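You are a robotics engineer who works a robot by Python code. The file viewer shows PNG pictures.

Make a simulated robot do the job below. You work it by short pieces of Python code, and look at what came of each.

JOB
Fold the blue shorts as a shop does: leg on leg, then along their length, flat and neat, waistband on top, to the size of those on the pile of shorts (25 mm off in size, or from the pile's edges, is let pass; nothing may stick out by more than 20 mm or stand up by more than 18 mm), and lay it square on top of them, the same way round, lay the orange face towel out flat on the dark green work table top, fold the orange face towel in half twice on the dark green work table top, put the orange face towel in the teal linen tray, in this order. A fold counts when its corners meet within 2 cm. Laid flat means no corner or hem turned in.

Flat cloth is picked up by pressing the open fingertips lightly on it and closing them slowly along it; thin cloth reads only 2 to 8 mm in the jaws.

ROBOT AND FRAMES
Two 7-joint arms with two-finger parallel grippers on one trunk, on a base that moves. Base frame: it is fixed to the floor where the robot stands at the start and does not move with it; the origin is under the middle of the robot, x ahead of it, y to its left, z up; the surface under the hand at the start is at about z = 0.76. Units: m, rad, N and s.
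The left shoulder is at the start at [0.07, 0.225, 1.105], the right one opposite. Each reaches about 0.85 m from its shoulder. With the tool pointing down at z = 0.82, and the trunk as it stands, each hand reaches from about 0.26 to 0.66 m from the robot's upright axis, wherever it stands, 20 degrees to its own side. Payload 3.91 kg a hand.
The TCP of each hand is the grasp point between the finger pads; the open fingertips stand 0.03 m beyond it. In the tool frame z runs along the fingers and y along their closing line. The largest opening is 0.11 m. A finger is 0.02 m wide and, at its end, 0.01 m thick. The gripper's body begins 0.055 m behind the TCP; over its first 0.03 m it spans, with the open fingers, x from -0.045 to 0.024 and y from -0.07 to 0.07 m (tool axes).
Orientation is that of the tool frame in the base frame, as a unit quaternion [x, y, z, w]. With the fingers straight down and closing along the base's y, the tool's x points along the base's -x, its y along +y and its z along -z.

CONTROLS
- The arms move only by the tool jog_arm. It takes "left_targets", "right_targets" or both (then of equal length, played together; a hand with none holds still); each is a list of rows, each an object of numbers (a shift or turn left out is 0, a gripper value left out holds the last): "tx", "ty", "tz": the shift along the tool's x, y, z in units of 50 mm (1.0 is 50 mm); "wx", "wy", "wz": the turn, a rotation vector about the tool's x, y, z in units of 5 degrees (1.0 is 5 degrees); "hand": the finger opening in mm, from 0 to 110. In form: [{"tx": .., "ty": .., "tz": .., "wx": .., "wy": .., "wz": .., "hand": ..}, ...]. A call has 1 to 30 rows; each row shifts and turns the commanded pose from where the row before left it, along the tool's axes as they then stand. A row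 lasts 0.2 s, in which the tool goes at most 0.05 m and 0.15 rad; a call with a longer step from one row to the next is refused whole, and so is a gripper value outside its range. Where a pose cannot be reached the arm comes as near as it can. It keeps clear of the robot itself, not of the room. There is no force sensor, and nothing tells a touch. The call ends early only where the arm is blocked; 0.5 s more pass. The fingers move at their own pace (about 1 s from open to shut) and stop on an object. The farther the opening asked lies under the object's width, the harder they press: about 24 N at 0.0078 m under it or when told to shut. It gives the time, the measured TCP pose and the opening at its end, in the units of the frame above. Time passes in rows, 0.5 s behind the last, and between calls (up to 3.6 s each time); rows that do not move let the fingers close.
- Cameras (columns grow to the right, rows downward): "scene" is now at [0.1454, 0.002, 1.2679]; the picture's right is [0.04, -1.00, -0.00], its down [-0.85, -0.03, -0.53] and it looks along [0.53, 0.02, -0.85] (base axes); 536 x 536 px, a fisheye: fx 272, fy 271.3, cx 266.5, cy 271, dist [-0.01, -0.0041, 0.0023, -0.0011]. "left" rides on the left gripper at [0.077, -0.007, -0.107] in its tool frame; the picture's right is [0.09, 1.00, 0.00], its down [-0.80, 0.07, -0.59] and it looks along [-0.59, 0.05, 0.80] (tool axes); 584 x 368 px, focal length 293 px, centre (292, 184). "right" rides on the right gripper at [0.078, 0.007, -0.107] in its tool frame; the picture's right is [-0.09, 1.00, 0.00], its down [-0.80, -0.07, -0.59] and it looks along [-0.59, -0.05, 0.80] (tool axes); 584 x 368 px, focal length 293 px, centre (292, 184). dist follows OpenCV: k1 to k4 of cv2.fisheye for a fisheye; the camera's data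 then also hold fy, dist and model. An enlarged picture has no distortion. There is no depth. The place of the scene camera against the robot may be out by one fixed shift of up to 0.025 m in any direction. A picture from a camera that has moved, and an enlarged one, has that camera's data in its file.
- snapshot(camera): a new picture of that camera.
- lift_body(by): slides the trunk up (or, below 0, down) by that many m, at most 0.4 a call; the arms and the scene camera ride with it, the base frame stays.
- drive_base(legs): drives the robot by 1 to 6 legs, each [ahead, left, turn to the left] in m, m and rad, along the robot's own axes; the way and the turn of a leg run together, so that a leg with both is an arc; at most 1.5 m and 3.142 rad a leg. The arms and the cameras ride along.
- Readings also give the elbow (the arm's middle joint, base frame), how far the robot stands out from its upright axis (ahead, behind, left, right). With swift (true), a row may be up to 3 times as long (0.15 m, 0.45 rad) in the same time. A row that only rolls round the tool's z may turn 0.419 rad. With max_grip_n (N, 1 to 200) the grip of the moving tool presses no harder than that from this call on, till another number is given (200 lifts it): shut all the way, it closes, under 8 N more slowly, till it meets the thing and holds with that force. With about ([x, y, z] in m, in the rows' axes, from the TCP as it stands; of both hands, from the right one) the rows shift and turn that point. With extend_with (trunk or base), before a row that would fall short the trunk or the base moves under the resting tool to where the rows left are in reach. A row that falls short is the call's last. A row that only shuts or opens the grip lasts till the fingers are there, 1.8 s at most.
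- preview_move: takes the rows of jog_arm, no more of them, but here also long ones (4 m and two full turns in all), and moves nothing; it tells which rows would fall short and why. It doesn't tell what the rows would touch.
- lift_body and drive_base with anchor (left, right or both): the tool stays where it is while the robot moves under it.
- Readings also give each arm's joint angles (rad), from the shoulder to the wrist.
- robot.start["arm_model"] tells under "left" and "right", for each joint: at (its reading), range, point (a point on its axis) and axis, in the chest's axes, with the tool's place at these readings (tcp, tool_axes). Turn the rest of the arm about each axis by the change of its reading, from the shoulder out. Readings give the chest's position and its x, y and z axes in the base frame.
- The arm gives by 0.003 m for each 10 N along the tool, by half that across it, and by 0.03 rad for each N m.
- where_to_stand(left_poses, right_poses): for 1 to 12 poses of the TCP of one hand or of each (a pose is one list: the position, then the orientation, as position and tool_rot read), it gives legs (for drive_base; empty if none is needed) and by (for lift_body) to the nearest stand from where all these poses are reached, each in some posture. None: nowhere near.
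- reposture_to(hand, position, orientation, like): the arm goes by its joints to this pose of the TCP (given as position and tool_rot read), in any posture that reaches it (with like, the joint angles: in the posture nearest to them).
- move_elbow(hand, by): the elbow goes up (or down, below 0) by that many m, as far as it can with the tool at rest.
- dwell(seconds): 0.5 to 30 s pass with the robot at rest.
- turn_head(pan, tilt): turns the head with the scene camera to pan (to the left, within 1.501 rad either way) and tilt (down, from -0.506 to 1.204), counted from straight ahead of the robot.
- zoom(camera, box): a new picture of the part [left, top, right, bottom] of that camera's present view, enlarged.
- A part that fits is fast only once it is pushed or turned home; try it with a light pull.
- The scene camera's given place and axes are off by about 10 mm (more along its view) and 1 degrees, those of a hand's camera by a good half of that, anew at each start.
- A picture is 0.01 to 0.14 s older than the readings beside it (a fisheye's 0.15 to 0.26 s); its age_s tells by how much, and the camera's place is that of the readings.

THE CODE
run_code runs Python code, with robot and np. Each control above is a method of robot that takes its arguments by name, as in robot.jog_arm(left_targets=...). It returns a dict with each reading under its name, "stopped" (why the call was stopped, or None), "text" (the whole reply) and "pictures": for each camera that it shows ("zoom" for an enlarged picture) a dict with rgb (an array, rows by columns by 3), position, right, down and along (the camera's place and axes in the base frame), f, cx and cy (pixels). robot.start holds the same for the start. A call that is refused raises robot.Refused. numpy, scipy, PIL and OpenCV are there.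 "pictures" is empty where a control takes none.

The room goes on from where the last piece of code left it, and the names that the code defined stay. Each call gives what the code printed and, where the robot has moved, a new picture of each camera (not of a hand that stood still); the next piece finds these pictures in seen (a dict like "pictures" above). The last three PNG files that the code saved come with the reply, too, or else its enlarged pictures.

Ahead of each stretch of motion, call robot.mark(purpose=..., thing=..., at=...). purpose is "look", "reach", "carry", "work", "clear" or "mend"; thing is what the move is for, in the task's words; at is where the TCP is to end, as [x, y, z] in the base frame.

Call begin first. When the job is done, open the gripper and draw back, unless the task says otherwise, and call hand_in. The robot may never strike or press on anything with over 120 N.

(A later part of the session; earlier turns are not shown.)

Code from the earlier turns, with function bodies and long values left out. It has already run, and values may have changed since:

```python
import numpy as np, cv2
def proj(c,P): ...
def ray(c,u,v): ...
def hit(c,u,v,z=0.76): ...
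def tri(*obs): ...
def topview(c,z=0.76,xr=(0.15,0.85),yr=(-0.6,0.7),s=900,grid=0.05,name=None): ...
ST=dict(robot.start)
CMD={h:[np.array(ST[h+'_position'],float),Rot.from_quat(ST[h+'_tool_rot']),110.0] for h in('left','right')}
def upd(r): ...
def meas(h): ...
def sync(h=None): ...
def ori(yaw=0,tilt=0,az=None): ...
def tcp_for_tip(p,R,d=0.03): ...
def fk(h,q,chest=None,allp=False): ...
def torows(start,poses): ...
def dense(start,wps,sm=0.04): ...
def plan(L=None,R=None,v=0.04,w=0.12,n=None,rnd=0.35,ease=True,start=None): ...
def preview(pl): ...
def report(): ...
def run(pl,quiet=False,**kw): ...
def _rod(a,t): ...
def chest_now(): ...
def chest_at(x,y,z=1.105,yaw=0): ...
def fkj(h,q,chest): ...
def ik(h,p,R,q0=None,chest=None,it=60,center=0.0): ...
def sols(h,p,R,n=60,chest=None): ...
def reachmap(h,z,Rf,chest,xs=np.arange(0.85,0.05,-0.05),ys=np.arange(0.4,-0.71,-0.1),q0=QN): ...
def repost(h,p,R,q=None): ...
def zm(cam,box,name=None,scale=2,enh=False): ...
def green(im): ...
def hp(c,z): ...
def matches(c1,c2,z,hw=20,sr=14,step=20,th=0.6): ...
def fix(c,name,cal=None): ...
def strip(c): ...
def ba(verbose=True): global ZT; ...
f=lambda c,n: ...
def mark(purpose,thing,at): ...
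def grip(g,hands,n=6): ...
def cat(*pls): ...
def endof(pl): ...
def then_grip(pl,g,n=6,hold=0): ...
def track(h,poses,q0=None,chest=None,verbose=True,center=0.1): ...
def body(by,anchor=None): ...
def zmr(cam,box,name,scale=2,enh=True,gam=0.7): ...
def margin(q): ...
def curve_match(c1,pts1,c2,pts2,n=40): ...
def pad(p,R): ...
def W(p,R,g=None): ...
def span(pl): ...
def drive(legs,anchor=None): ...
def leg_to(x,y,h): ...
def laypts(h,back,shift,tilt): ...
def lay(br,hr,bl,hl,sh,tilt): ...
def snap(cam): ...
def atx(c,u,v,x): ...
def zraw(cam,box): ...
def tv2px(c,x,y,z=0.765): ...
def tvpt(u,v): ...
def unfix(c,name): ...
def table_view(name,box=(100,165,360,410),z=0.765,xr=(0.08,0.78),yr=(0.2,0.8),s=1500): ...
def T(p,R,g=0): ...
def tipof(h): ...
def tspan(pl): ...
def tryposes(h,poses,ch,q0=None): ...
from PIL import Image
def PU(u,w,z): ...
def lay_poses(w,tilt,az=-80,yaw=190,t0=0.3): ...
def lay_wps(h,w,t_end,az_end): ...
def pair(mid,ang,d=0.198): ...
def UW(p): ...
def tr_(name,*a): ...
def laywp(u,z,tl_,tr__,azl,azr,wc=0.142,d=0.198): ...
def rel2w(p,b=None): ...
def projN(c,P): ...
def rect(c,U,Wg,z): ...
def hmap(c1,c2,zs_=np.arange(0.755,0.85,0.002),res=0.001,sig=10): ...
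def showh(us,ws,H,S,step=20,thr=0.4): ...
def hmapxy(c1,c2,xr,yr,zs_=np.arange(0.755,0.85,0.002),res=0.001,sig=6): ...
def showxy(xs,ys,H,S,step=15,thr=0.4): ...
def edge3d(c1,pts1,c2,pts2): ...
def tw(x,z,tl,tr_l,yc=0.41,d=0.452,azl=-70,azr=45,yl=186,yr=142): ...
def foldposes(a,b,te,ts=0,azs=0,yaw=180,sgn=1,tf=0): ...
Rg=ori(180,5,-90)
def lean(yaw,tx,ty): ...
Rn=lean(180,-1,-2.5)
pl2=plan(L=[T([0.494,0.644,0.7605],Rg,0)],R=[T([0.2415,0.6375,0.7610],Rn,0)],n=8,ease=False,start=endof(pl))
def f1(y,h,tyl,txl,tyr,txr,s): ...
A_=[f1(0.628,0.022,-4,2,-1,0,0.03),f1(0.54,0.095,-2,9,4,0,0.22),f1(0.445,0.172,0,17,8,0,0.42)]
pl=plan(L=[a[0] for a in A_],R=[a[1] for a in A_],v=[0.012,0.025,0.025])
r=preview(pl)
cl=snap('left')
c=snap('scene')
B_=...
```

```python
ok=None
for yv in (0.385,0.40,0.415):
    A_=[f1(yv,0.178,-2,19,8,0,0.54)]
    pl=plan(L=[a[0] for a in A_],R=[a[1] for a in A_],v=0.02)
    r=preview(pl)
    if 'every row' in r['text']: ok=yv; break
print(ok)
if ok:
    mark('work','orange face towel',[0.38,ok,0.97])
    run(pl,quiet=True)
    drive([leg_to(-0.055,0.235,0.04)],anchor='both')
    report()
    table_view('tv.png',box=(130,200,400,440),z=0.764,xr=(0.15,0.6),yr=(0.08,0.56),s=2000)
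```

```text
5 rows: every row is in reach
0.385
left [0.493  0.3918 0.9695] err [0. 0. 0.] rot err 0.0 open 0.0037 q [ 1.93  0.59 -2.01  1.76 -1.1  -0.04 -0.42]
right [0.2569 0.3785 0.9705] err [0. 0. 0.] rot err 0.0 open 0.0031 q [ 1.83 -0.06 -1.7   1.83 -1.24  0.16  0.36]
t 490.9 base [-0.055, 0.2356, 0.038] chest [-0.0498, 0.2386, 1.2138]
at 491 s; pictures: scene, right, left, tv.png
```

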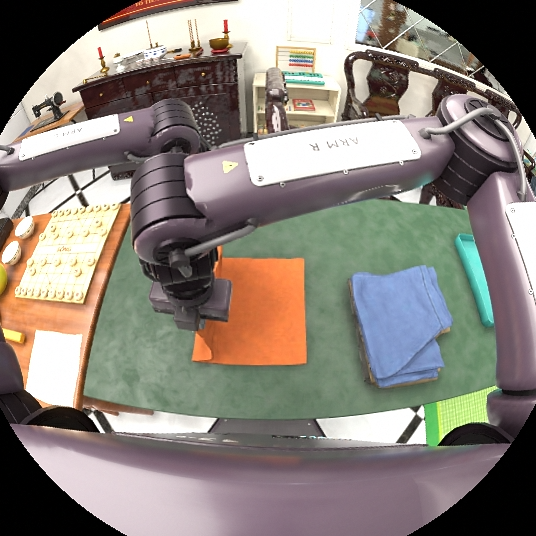

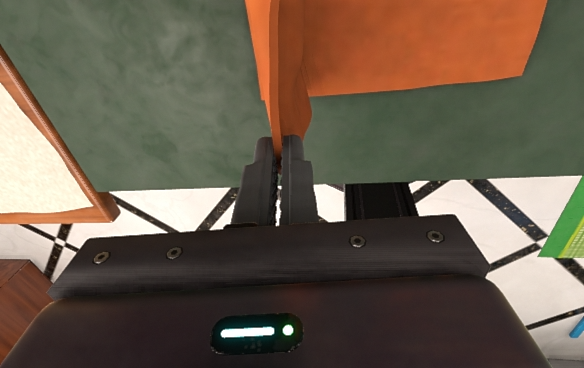

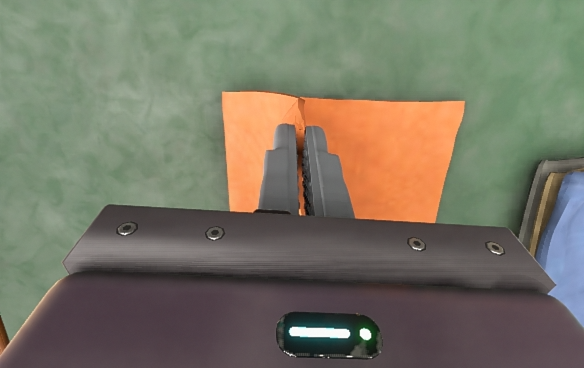

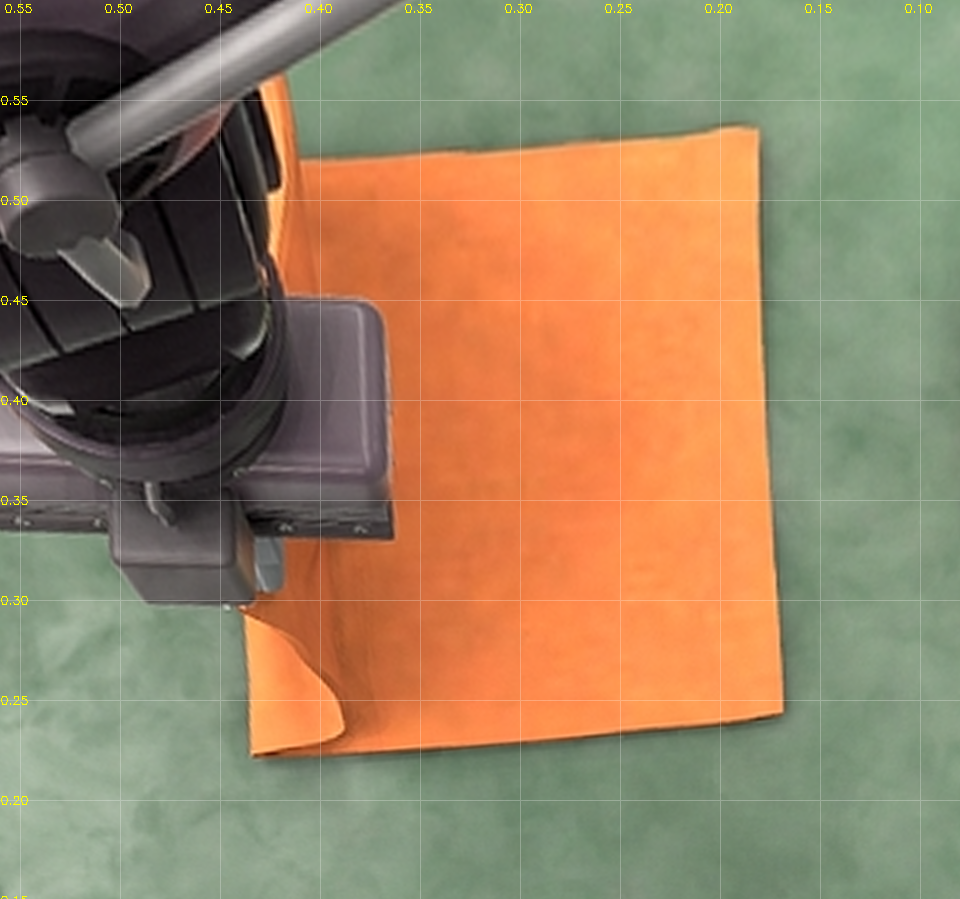

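```python
def f2(y,h,tyl,txl,tyr,s):
    return T([0.503+0.013*s,y+0.005+0.001*s,0.763+h],lean(182.5,txl,tyl)),T([0.2565+0.0085*s,y-0.005-0.001*s,0.763+h],lean(182.5,0,tyr))
B_=[f2(0.305,0.108,5,15,12,0.55),f2(0.228,0.04,11,14,18,1.0)]
pl=plan(L=[a[0] for a in B_],R=[a[1] for a in B_],v=0.022)
r=preview(pl)
if 'every row' in r['text']:
    mark('work','orange face towel',[0.39,0.225,0.83])
    run(pl)
    zl=zmr('left',(200,30,440,200),'z3.png',gam=1.0)
    zr=zmr('right',(180,50,420,220),'z2.png',gam=1.0)
    zs=zmr('scene',(190,240,340,390),'z1.png',gam=1.0)
else: print(r['text'])
```

```text
11 rows: every row is in reach
left [0.5093 0.2279 0.8306] err [ 0.5 -0.4 -1. ] rot err 0.2 open 0.0036 q [ 1.56 -0.21 -2.11  0.96 -1.2  -0.01 -0.33]
right [0.2642 0.2118 0.8312] err [-0.8 -0.9 -0.3] rot err 0.2 open 0.0031 q [ 1.58  0.6  -2.09  2.17 -0.81 -0.26 -0.15]
t 494.2 base [-0.055, 0.2357, 0.038] chest [-0.0496, 0.2366, 1.2125]
at 494 s; pictures: scene, right, left, z3.png, z2.png, z1.png
```

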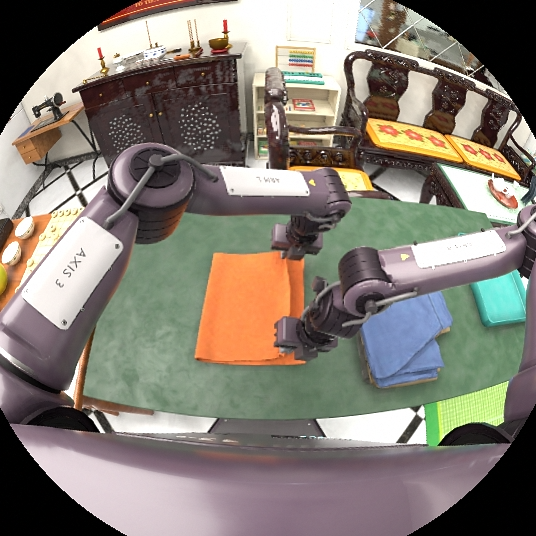

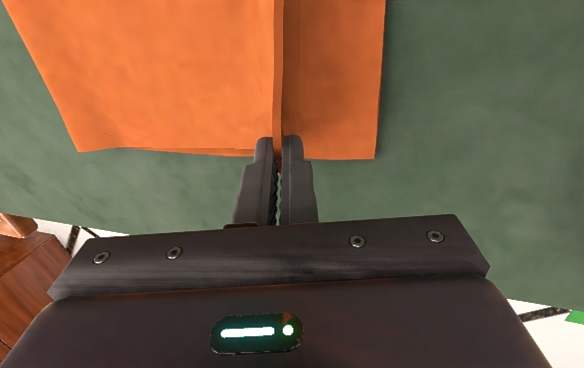

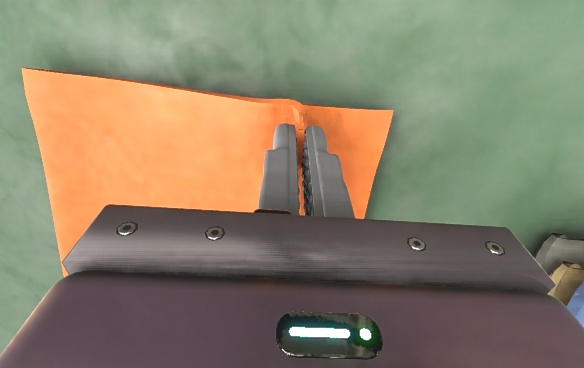

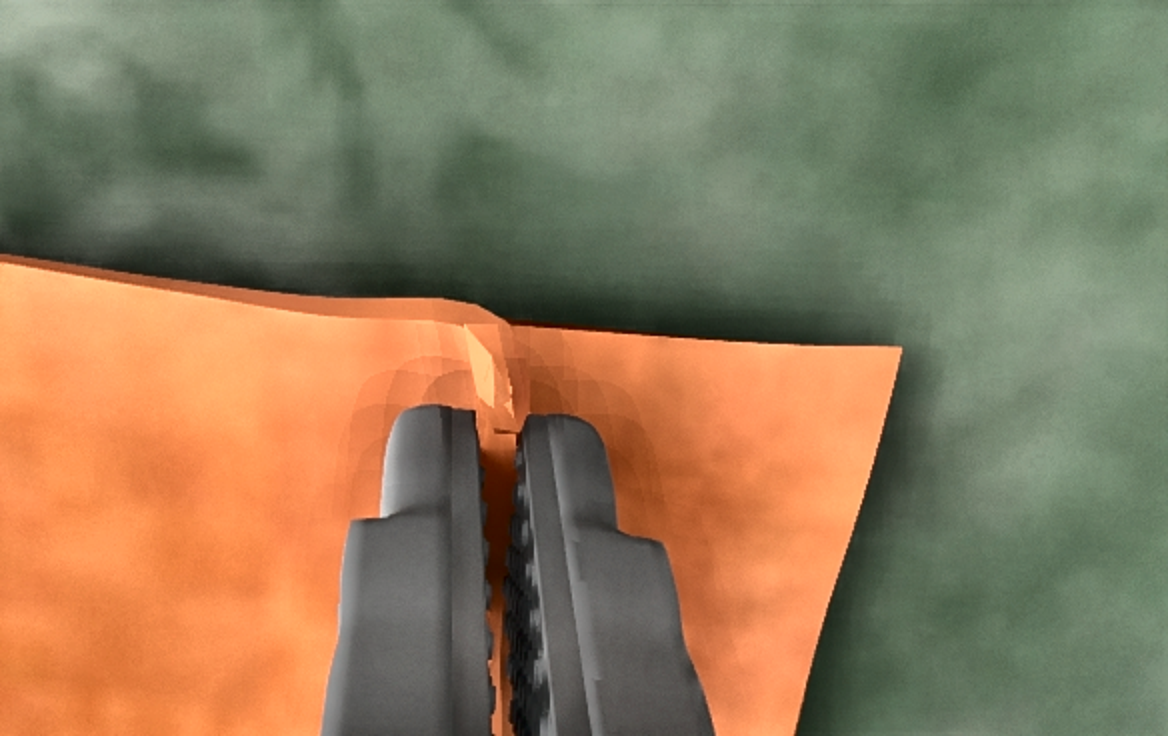

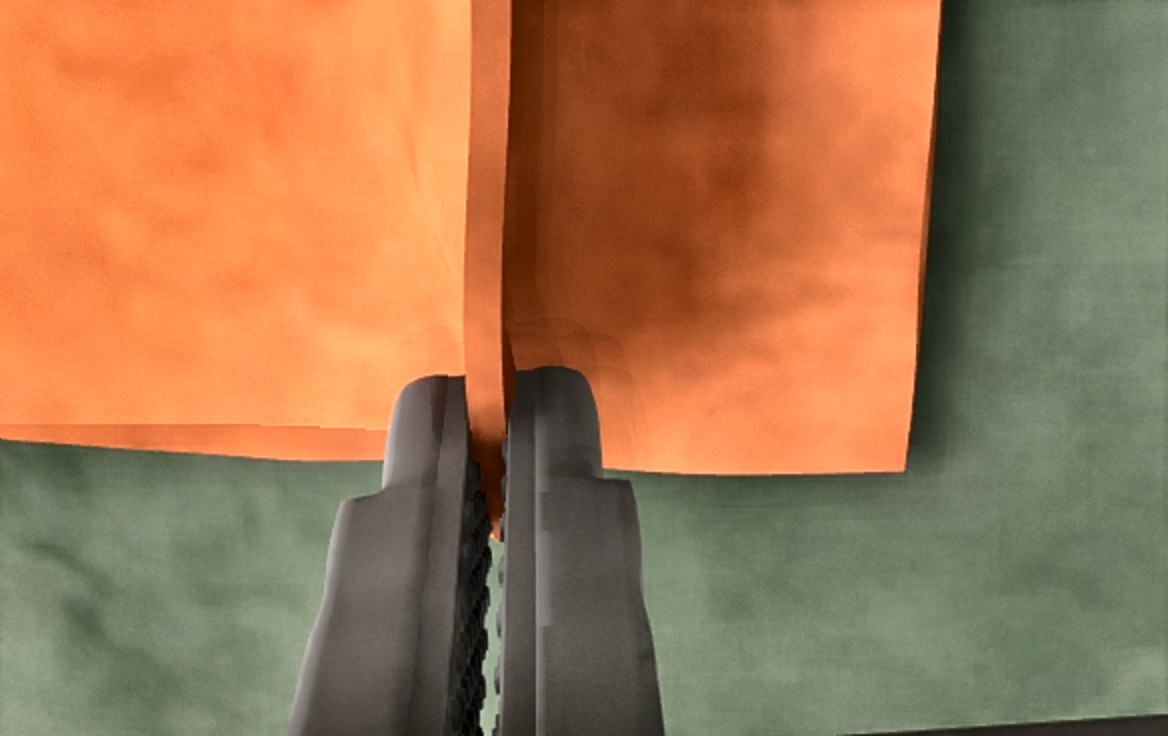

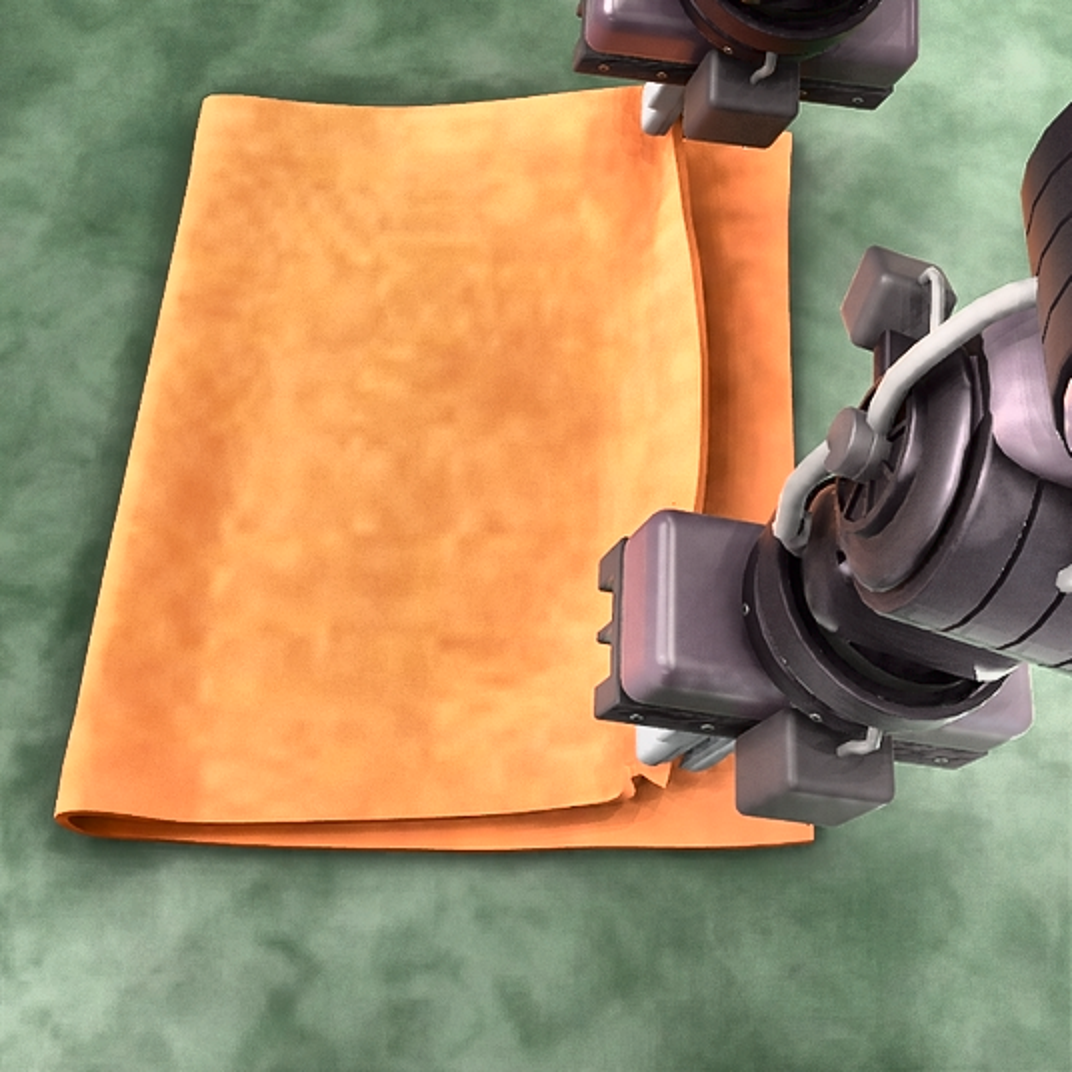

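```python
c4=tr_('C4',(zl,902,348),(zs,791,133)); c3=tr_('C3',(zr,905,471),(zs,813,842))
print(hit(zl,902,348,0.764),hit(zr,905,471,0.763))
c2=tr_('C2 held',(zr,498,541),(zs,667,787))
def intool(h,P):
    p_,R_=meas(h)[:2]; return R_.inv().apply(np.asarray(P)-p_)
print('C2 in tool',intool('right',c2),tipof('right'),tipof('left'))
def jaw(h,cam,u,v,yy=0.0):
    p_,R_=meas(h)[:2]; o=np.array(cam['position']); d=hit(cam,u,v,0.7)-o
    o_=R_.inv().apply(o-p_); d_=R_.inv().apply(d)
    return [(o_+d_*((z-o_[2])/d_[2])).round(4).tolist() for z in (0.012,0.02,0.03)]
print(jaw('left',zl,465,325)); print(jaw('left',zl,440,300))
print('fold',hit(zs,57,820,0.768),hit(zs,205,97,0.772))
```

```text
C4 [0.538 0.179 0.76 ] uwz [-0.105 -0.088  0.76 ] [0.0011 0.0011]
C3 [0.243 0.169 0.766] uwz [-0.147  0.205  0.766] [0.0007 0.0007]
[0.53876637 0.17872241 0.764     ] [0.24060925 0.16816941 0.763     ]
C2 held [0.246 0.221 0.804] uwz [-0.197  0.192  0.804] [0.0004 0.0004]
C2 in tool [-0.0177261  -0.00086718  0.02808297] [0.26424988 0.2210442  0.80265981] [0.51657799 0.23363108 0.80206606]
[[0.0283, -0.003, 0.012], [0.0252, -0.0027, 0.02], [0.0214, -0.0022, 0.03]]
[[0.0307, -0.0057, 0.012], [0.0278, -0.0055, 0.02], [0.0241, -0.0053, 0.03]]
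fold [0.22720741 0.42430591 0.768     ] [0.52668351 0.43091813 0.772     ]
at 494 s; pictures: none, as the robot has not moved
```

```python
RLf=lean(182.5,14,13); RRf=lean(182.5,0,22)
pl=plan(L=[T([0.516,0.20,0.78],RLf),T([0.516,0.186,0.773],RLf)],R=[T([0.2615,0.19,0.78],RRf),T([0.261,0.175,0.773],RRf)],v=0.011)
pl=then_grip(pl,16,n=2,hold=2)
pl2=plan(L=[T([0.514,0.178,0.792],RLf,20),T([0.505,0.20,0.84],lean(182,12,5),30)],R=[T([0.261,0.165,0.792],RRf,20),T([0.275,0.15,0.85],lean(175,0,12),30)],v=[0.012,0.03],start=endof(pl))
pl=cat(pl,pl2)
r=preview(pl)
if 'every row' in r['text']:
    mark('work','orange face towel',[0.39,0.18,0.802])
    run(pl)
    zl=zmr('left',(200,30,440,200),'z3.png',gam=1.0)
    zr=zmr('right',(130,50,370,220),'z2.png',gam=1.0)
    zs=zmr('scene',(190,240,340,390),'z1.png',gam=1.0)
else: print(r['text'])
```

```text
16 rows: left hand would fall short: row 6 (row 6: the arm would meet the robot's body; short by 0.007 m and 0.0 rad; another posture of the arm reaches the last pose; with extend_with the robot looks for a place from which the rows are in reach)
left hand would fall short: row 6 (row 6: the arm would meet the robot's body; short by 0.007 m and 0.0 rad; another posture of the arm reaches the last pose; with extend_with the robot looks for a place from which the rows are in reach)
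at 494 s; pictures: scene
```

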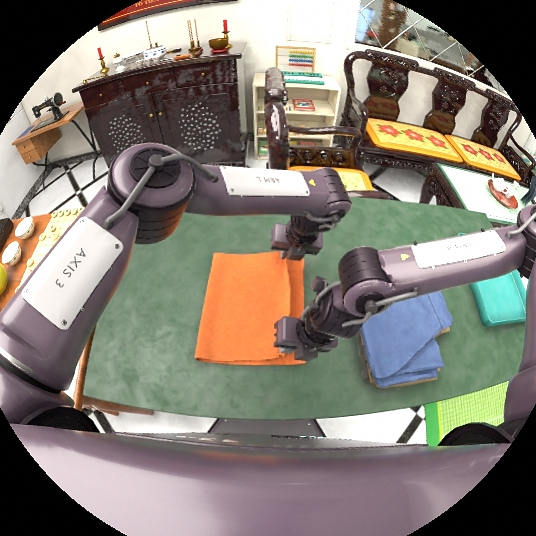

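```python
RLf=lean(182.5,14,8)
pl=plan(L=[T([0.516,0.20,0.78],RLf),T([0.516,0.186,0.773],RLf)],R=[T([0.2615,0.19,0.78],RRf),T([0.261,0.175,0.773],RRf)],v=0.011)
pl=then_grip(pl,16,n=2,hold=2)
pl2=plan(L=[T([0.514,0.179,0.792],lean(182.5,14,6),20),T([0.505,0.20,0.84],lean(182,12,3),30)],R=[T([0.261,0.165,0.792],RRf,20),T([0.275,0.15,0.85],lean(175,0,12),30)],v=[0.012,0.03],start=endof(pl))
pl=cat(pl,pl2)
r=preview(pl)
if 'every row' in r['text']:
    mark('work','orange face towel',[0.39,0.18,0.802])
    run(pl)
    zl=zmr('left',(200,30,440,200),'z3.png',gam=1.0)
    zr=zmr('right',(130,50,370,220),'z2.png',gam=1.0)
    zs=zmr('scene',(190,240,340,390),'z1.png',gam=1.0)
else: print(r['text'])
```

```text
16 rows: every row is in reach
left [0.4987 0.1986 0.8689] err [-0.1  0.2 -0.4] rot err 0.3 open 0.0298 q [ 1.6  -0.12 -1.94  1.08 -1.22 -0.02 -0.35]
right [0.2743 0.1443 0.8791] err [-0.7  0.5 -0.2] rot err 0.3 open 0.0301 q [ 1.73  0.8  -2.06  2.3  -1.   -0.14 -0.03]
t 499.8 base [-0.055, 0.2357, 0.038] chest [-0.0498, 0.2355, 1.2133]
at 500 s; pictures: scene, right, left, z3.png, z2.png, z1.png
```

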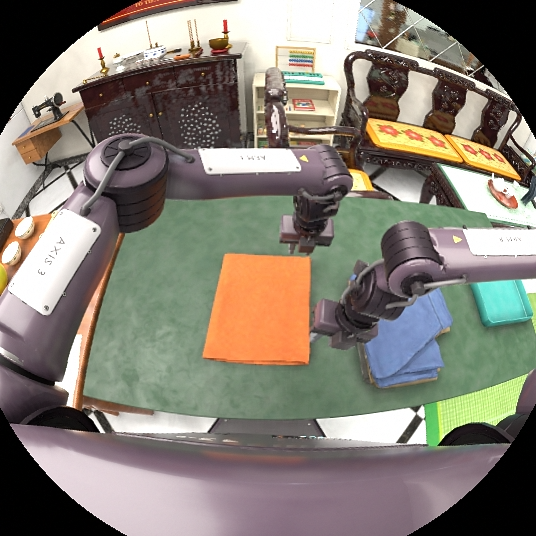

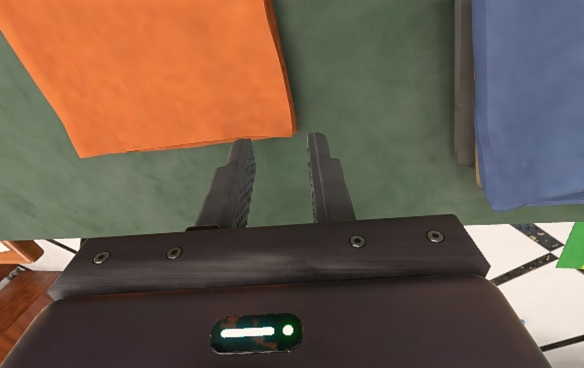

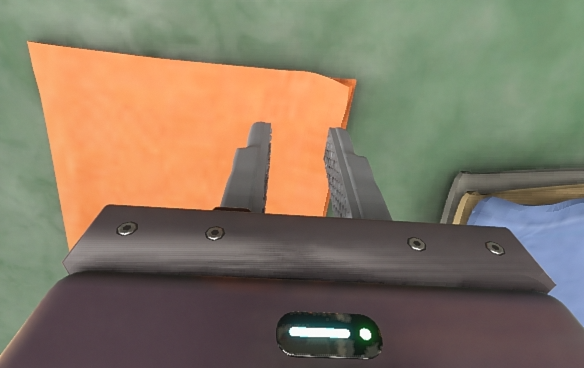

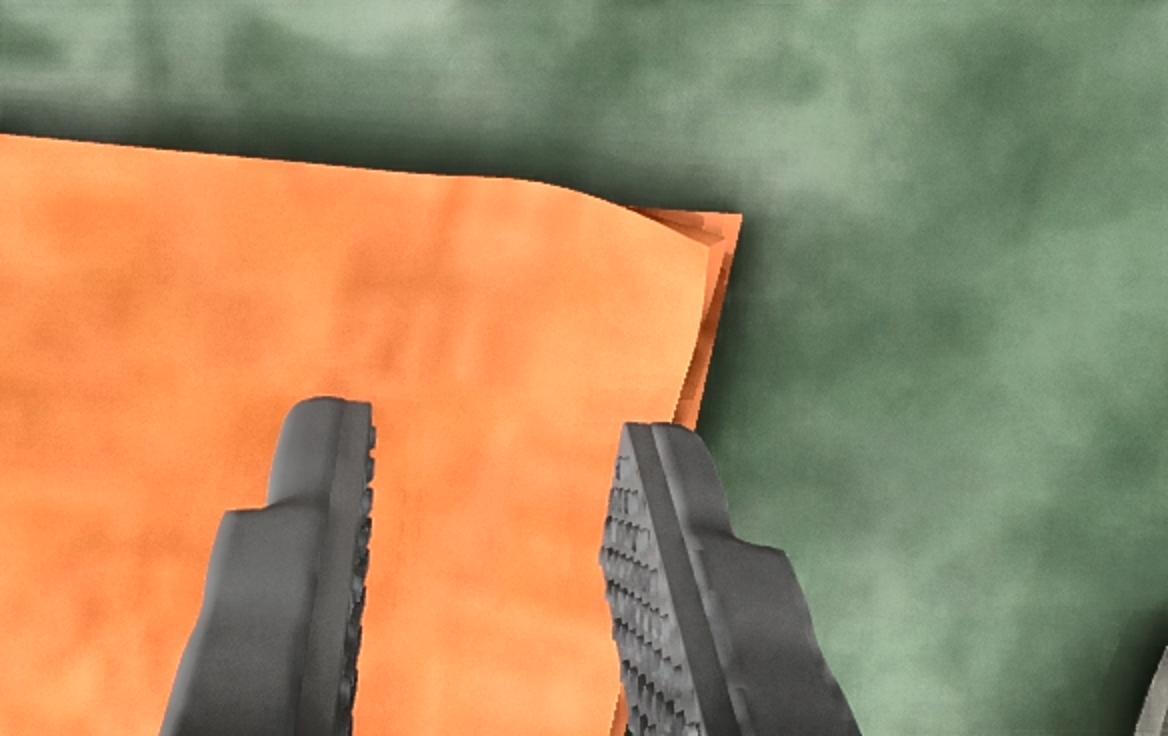

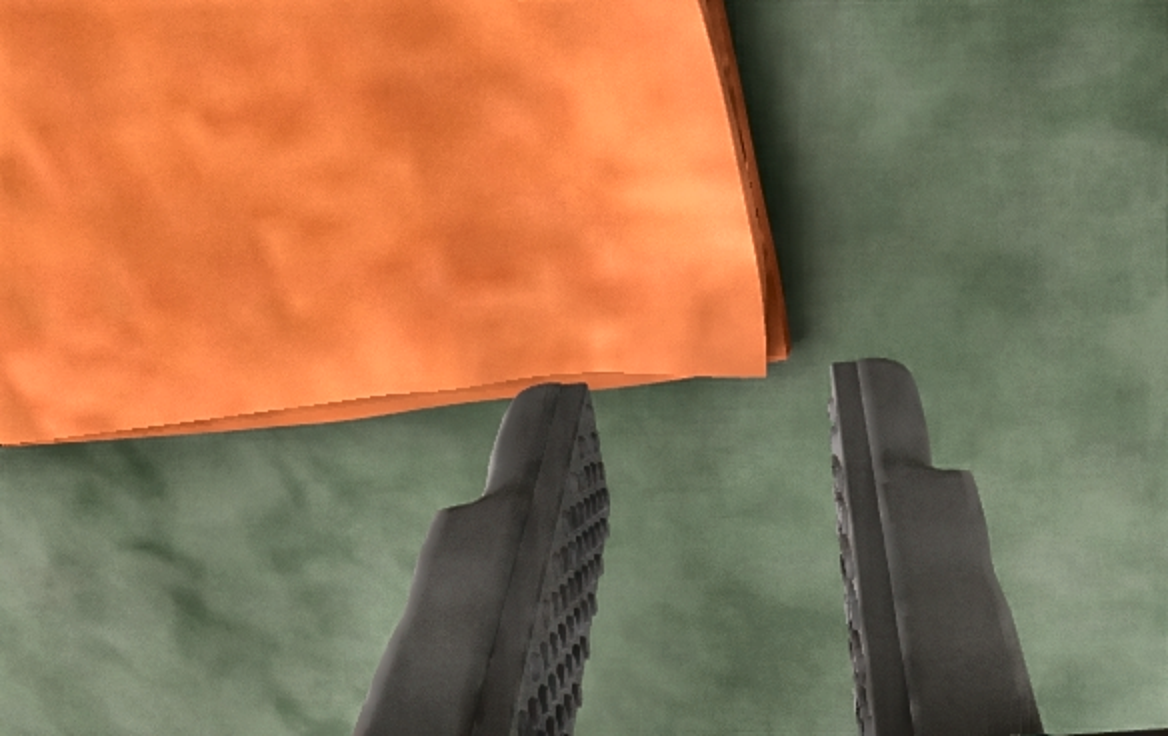

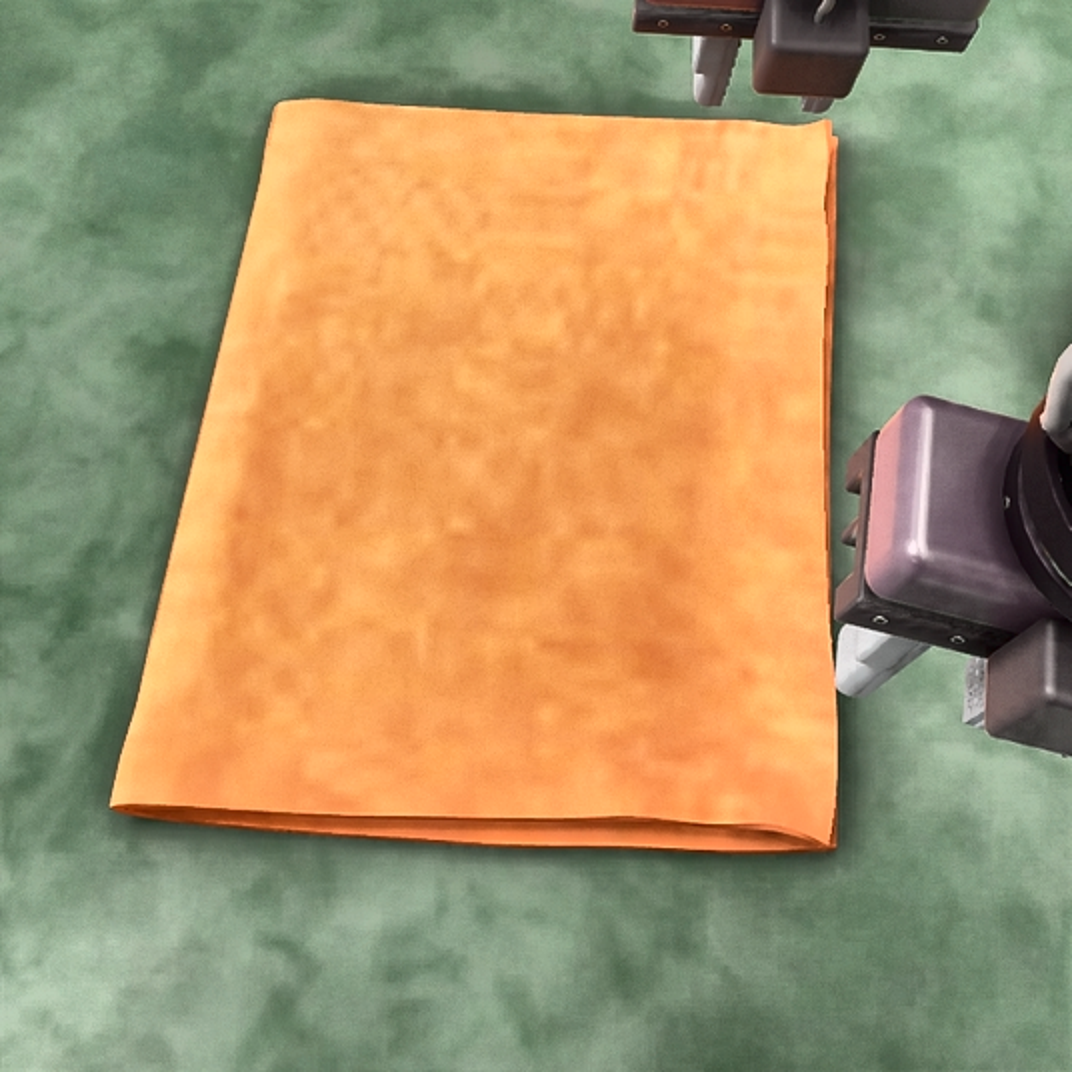

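```python
tr_('C1 top',(zl,709,246),(zs,829,121)); c4=tr_('C4 low',(zl,742,214),(zs,838,138))
tr_('C2 top',(zr,766,377),(zs,831,847)); c3=tr_('C3 low',(zr,789,358),(zs,837,849))
cl=snap('left'); cr=snap('right')
fF=tr_('fold far',(cl,28,42),(zs,276,103)); fN=tr_('fold near',(cr,81,158),(zs,110,807))
print('far edge',[hit(zl,u,v,0.768).round(3) for u,v in [(0,134),(250,157),(500,179)]],[hit(zs,u,v,0.768).round(3) for u,v in [(315,99),(450,109),(600,116),(750,121)]])
print('near edge',[hit(zs,u,v,0.763).round(3) for u,v in [(200,820),(400,837),(600,848),(800,853)]])
def g2(x,h,tx,s,g=0):
    return T([x-0.008,0.372-0.004*s,0.763+h],lean(273,tx,0),g),T([x+0.008,0.185-0.004*s,0.763+h],lean(93,tx,0),g)
ws=[g2(0.515,0.03,-8,0,42),g2(0.515,0,-8,0,42),g2(0.385,0.11,8,0.5),g2(0.26,0.02,22,1)]
pl=plan(L=[a[0] for a in ws],R=[a[1] for a in ws],v=0.045,w=0.14); r=preview(pl)
```

```text
C1 top [0.534 0.167 0.777] uwz [-0.093 -0.081  0.777] [0.0009 0.0009]
C4 low [0.538 0.16  0.759] uwz [-0.086 -0.085  0.759] [0.0001 0.0001]
C2 top [0.241 0.164 0.771] uwz [-0.142  0.207  0.771] [0.0003 0.0003]
C3 low [0.242 0.161 0.764] uwz [-0.139  0.207  0.764] [0.0002 0.0002]
fold far [0.534 0.402 0.762] uwz [-0.325 -0.123  0.762] [0.0001 0.0001]
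fold near [0.232 0.406 0.769] uwz [-0.382  0.174  0.769] [0.0016 0.0016]
far edge [array([0.535, 0.286, 0.768]), array([0.537, 0.245, 0.768]), array([0.539, 0.203, 0.768])] [array([0.533, 0.385, 0.768]), array([0.533, 0.326, 0.768]), array([0.534, 0.262, 0.768]), array([0.537, 0.198, 0.768])]
near edge [array([0.233, 0.377, 0.763]), array([0.233, 0.308, 0.763]), array([0.235, 0.24 , 0.763]), array([0.239, 0.173, 0.763])]
21 rows: every row is in reach
at 500 s; pictures: scene
```

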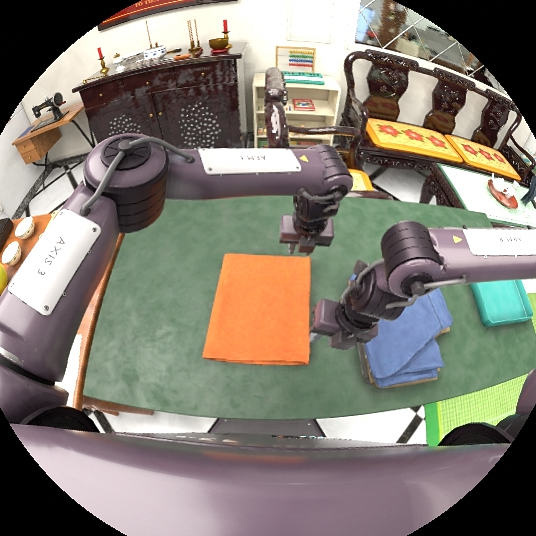

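```python
RL2=lean(270.5,-8,0); RR2=lean(91,-8,0)
pl=plan(L=[T([0.51,0.32,0.84],lean(235,2,0),42),T([0.519,0.375,0.795],RL2,42)],R=[T([0.40,0.15,0.85],lean(130,-2,5),42),T([0.523,0.184,0.795],RR2,42)],v=0.04,w=0.14)
r=preview(pl)
if 'every row' in r['text']:
    mark('reach','orange face towel',[0.525,0.28,0.825])
    run(pl)
    cl=snap('left'); cr=snap('right')
    topview(cl,0.767,(0.46,0.59),(0.31,0.45),5000,0.01,'l.png')
    topview(cr,0.767,(0.46,0.59),(0.11,0.25),5000,0.01,'r.png')
    print(tipof('left'),tipof('right'))
else: print(r['text'])
```

```text
13 rows: every row is in reach
left [0.5234 0.3727 0.8247] err [ 0.2 -2.3 -0. ] rot err 0.2 open 0.0426 q [ 1.49  0.09 -2.    0.76 -1.31  0.34  0.66]
right [0.5287 0.1825 0.8254] err [ 1.5 -1.5  0.7] rot err 0.4 open 0.0412 q [ 1.49  0.03 -2.02  0.73 -1.3   0.37  0.77]
t 504.0 base [-0.055, 0.2357, 0.038] chest [-0.0477, 0.2383, 1.2141]
[0.5193367  0.37267984 0.79497645] [0.52459293 0.18266795 0.79568294]
at 504 s; pictures: scene, right, left, l.png, r.png
```

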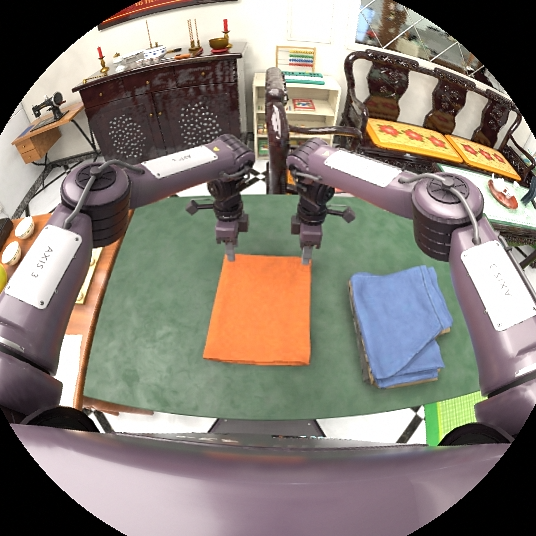

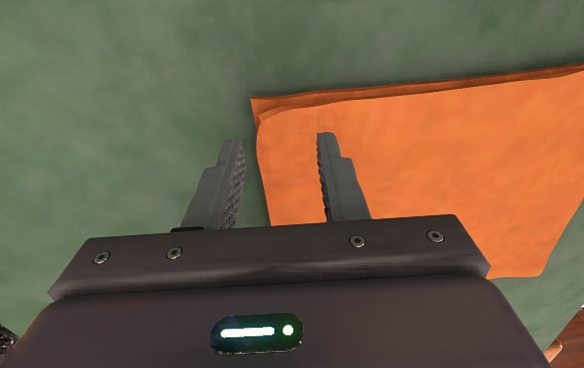

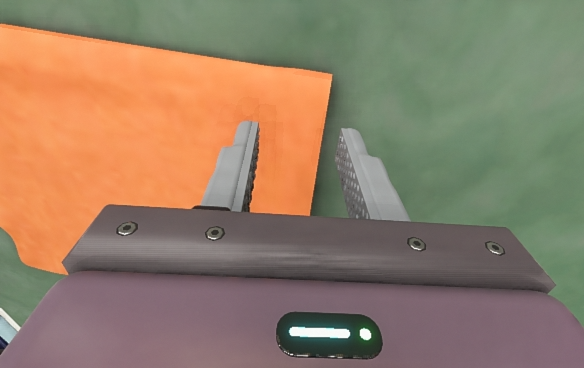

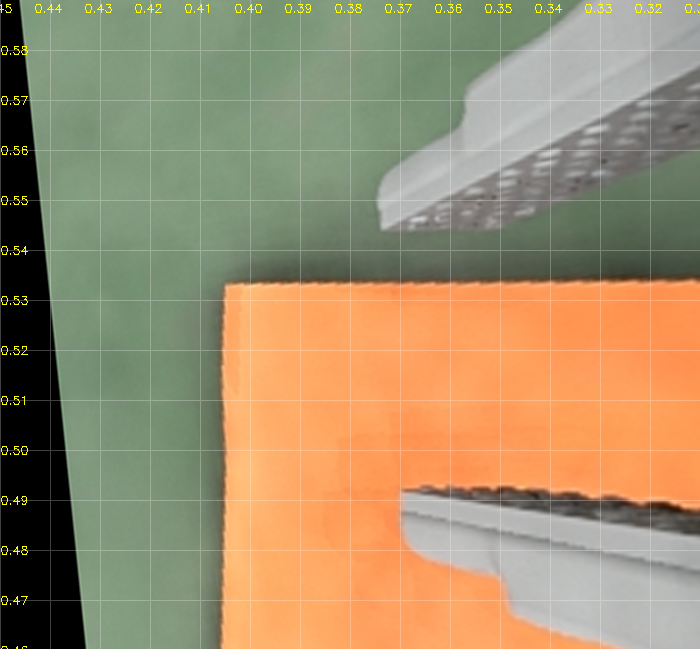

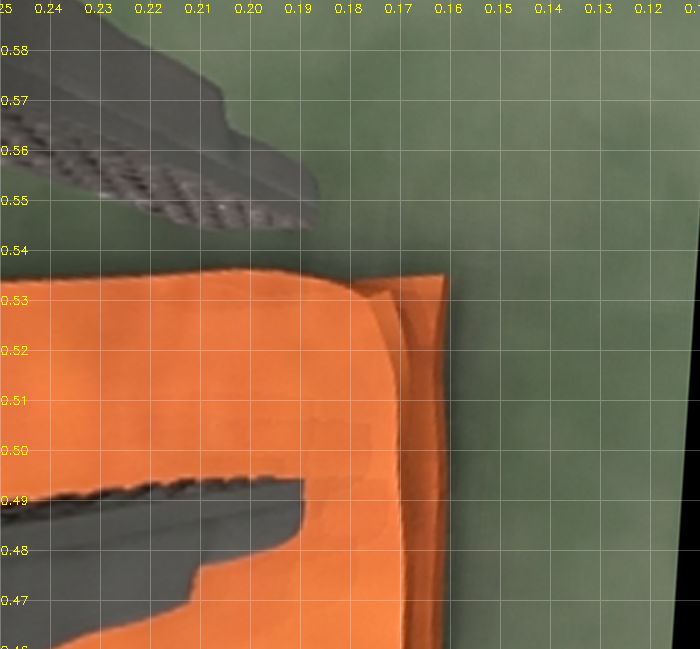

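```python
pl=plan(L=[T([0.5185,0.378,0.7605],RL2,42)],R=[T([0.5195,0.188,0.7605],RR2,42)],v=0.011)
pl2=plan(L=[T([0.5065,0.378,0.7612],RL2,0)],R=[T([0.5075,0.188,0.7612],RR2,0)],n=10,ease=False,start=endof(pl))
pl=then_grip(cat(pl,pl2),0,n=1,hold=2)
r=preview(pl)
if 'every row' in r['text']:
    mark('reach','orange face towel',[0.511,0.28,0.793])
    run(pl,max_grip_n=15)
    zl=zmr('left',(190,50,410,210),'z3.png',gam=1.0)
    zr=zmr('right',(170,60,390,220),'z2.png',gam=1.0)
    zs=zmr('scene',(190,230,340,380),'z1.png',gam=1.0)
else: print(r['text'])
```

```text
18 rows: every row is in reach
left [0.5124 0.3764 0.796 ] err [ 1.7 -1.6  5.1] rot err 0.4 open 0.0057 q [ 1.44  0.12 -1.99  0.78 -1.26  0.29  0.67]
right [0.5127 0.1877 0.7951] err [ 1.  -0.3  4.2] rot err 0.2 open 0.0058 q [ 1.43  0.02 -2.01  0.73 -1.26  0.33  0.79]
t 508.0 base [-0.055, 0.2357, 0.038] chest [-0.0508, 0.2378, 1.2136]
at 508 s; pictures: scene, right, left, z3.png, z2.png, z1.png
```

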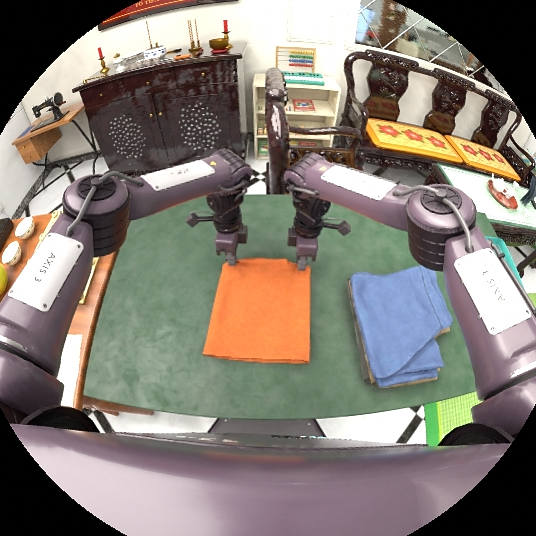

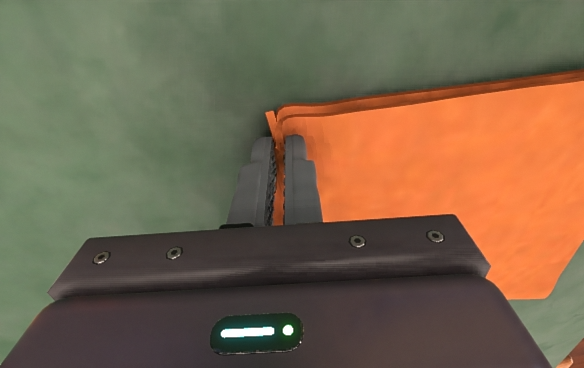

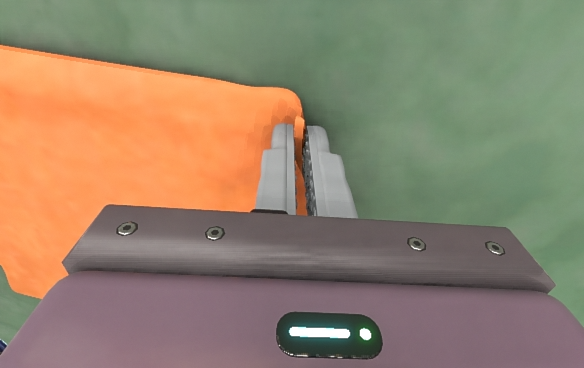

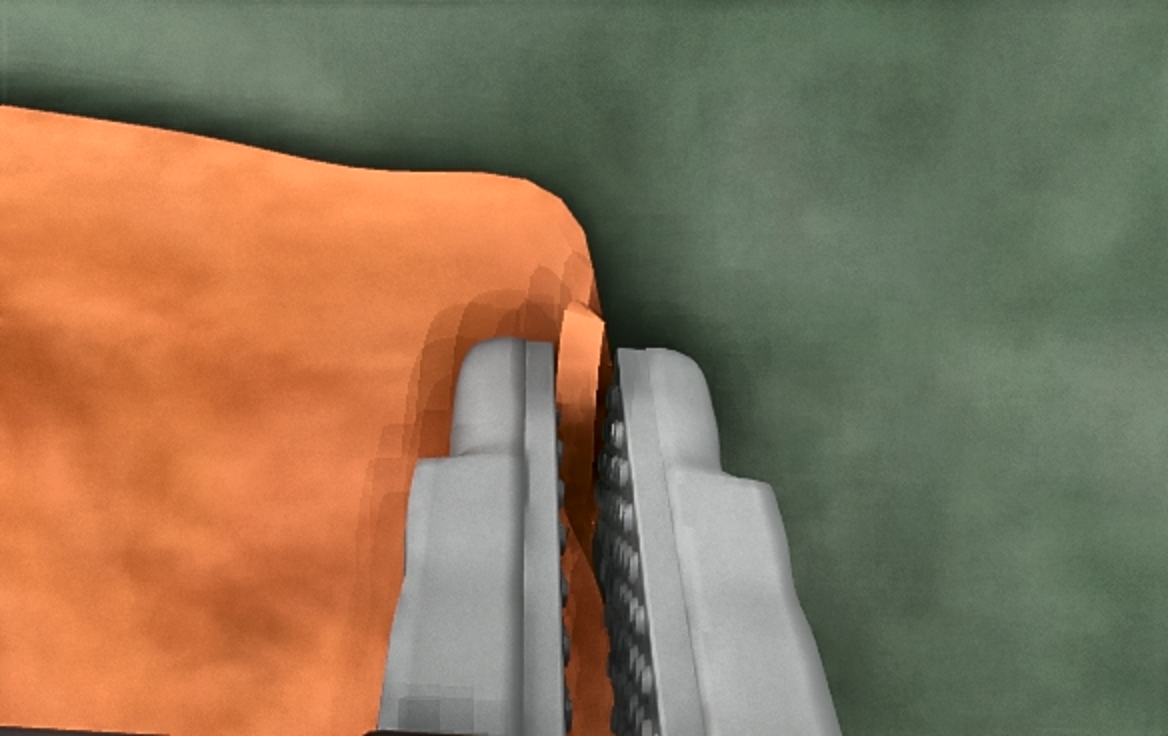

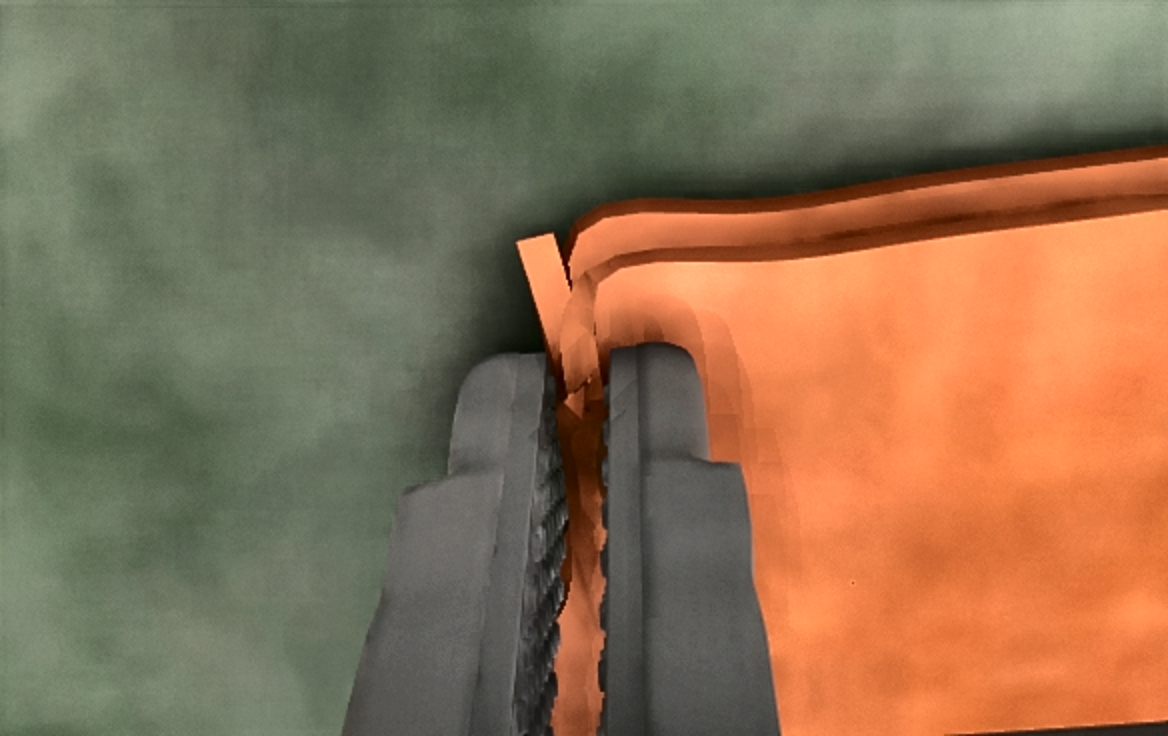

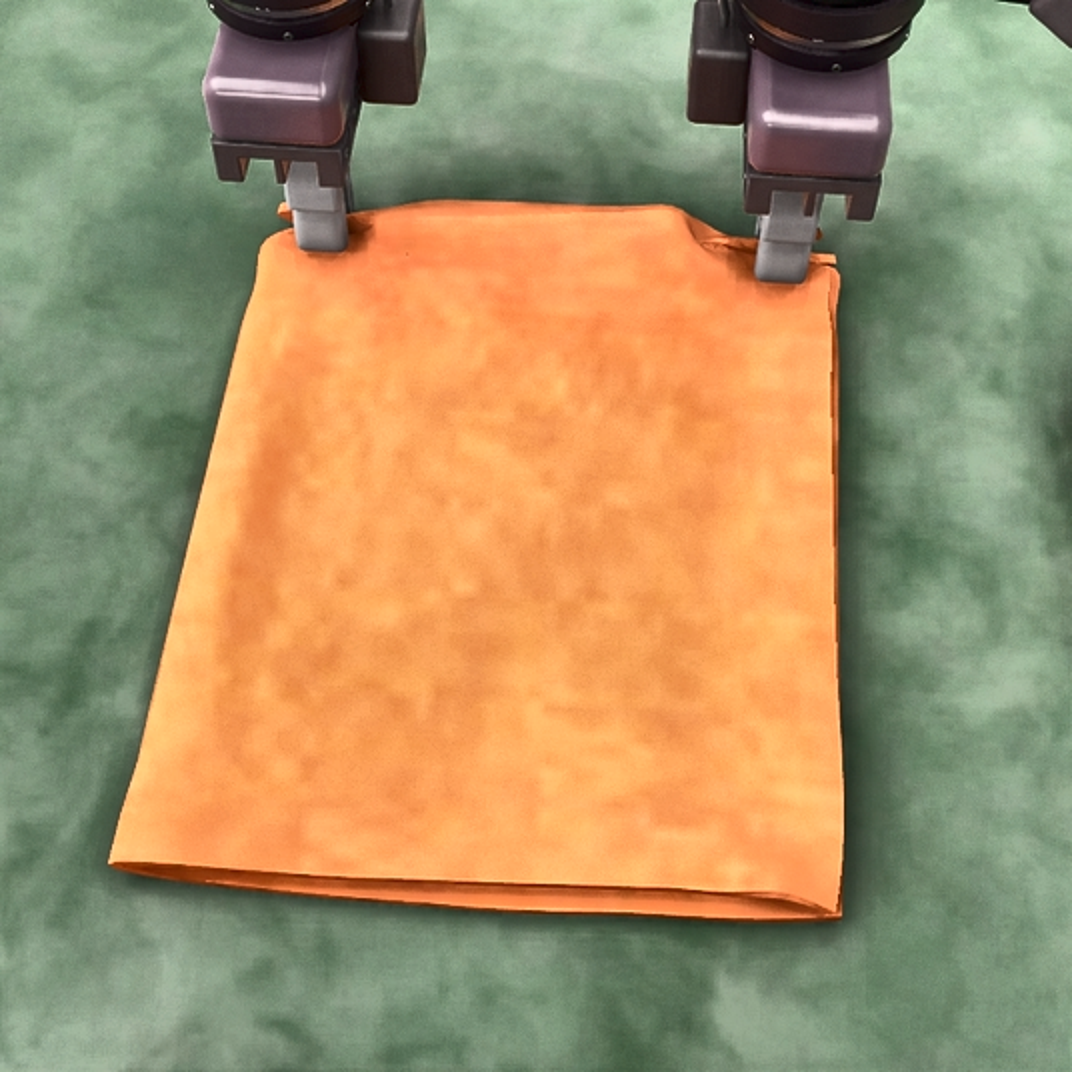

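```python
def g2(x,h,tx,s,g=0):
    return T([x-0.001,0.378+0.002*s,0.763+h],lean(270.5,tx,0),g),T([x+0.002,0.188,0.763+h],lean(91,tx,0),g)
ws=[g2(0.497,0.022,-6,0.05),g2(0.385,0.112,10,0.5),g2(0.292,0.042,24,1)]
pl=plan(L=[a[0] for a in ws],R=[a[1] for a in ws],v=[0.01,0.02,0.02])
r=preview(pl)
if 'every row' in r['text']:
    mark('work','orange face towel',[0.28,0.283,0.832])
    run(pl)
    zl=zmr('left',(170,40,430,220),'z3.png',gam=1.0)
    zr=zmr('right',(150,50,410,230),'z2.png',gam=1.0)
    zs=zmr('scene',(185,265,335,395),'z1.png',gam=1.0)
else: print(r['text'])
```

```text
18 rows: every row is in reach
left [0.2778 0.3802 0.8306] err [-1.   0.2 -1.8] rot err 0.4 open 0.0051 q [ 1.46  0.67 -2.06  2.3  -1.16 -0.84  1.52]
right [0.282  0.187  0.8327] err [ 0.2 -1.   0.3] rot err 0.2 open 0.0054 q [ 1.59  0.23 -2.13  2.19 -1.27 -0.69  1.99]
t 512.8 base [-0.055, 0.2357, 0.038] chest [-0.0516, 0.2384, 1.2158]
at 513 s; pictures: scene, right, left, z3.png, z2.png, z1.png
```

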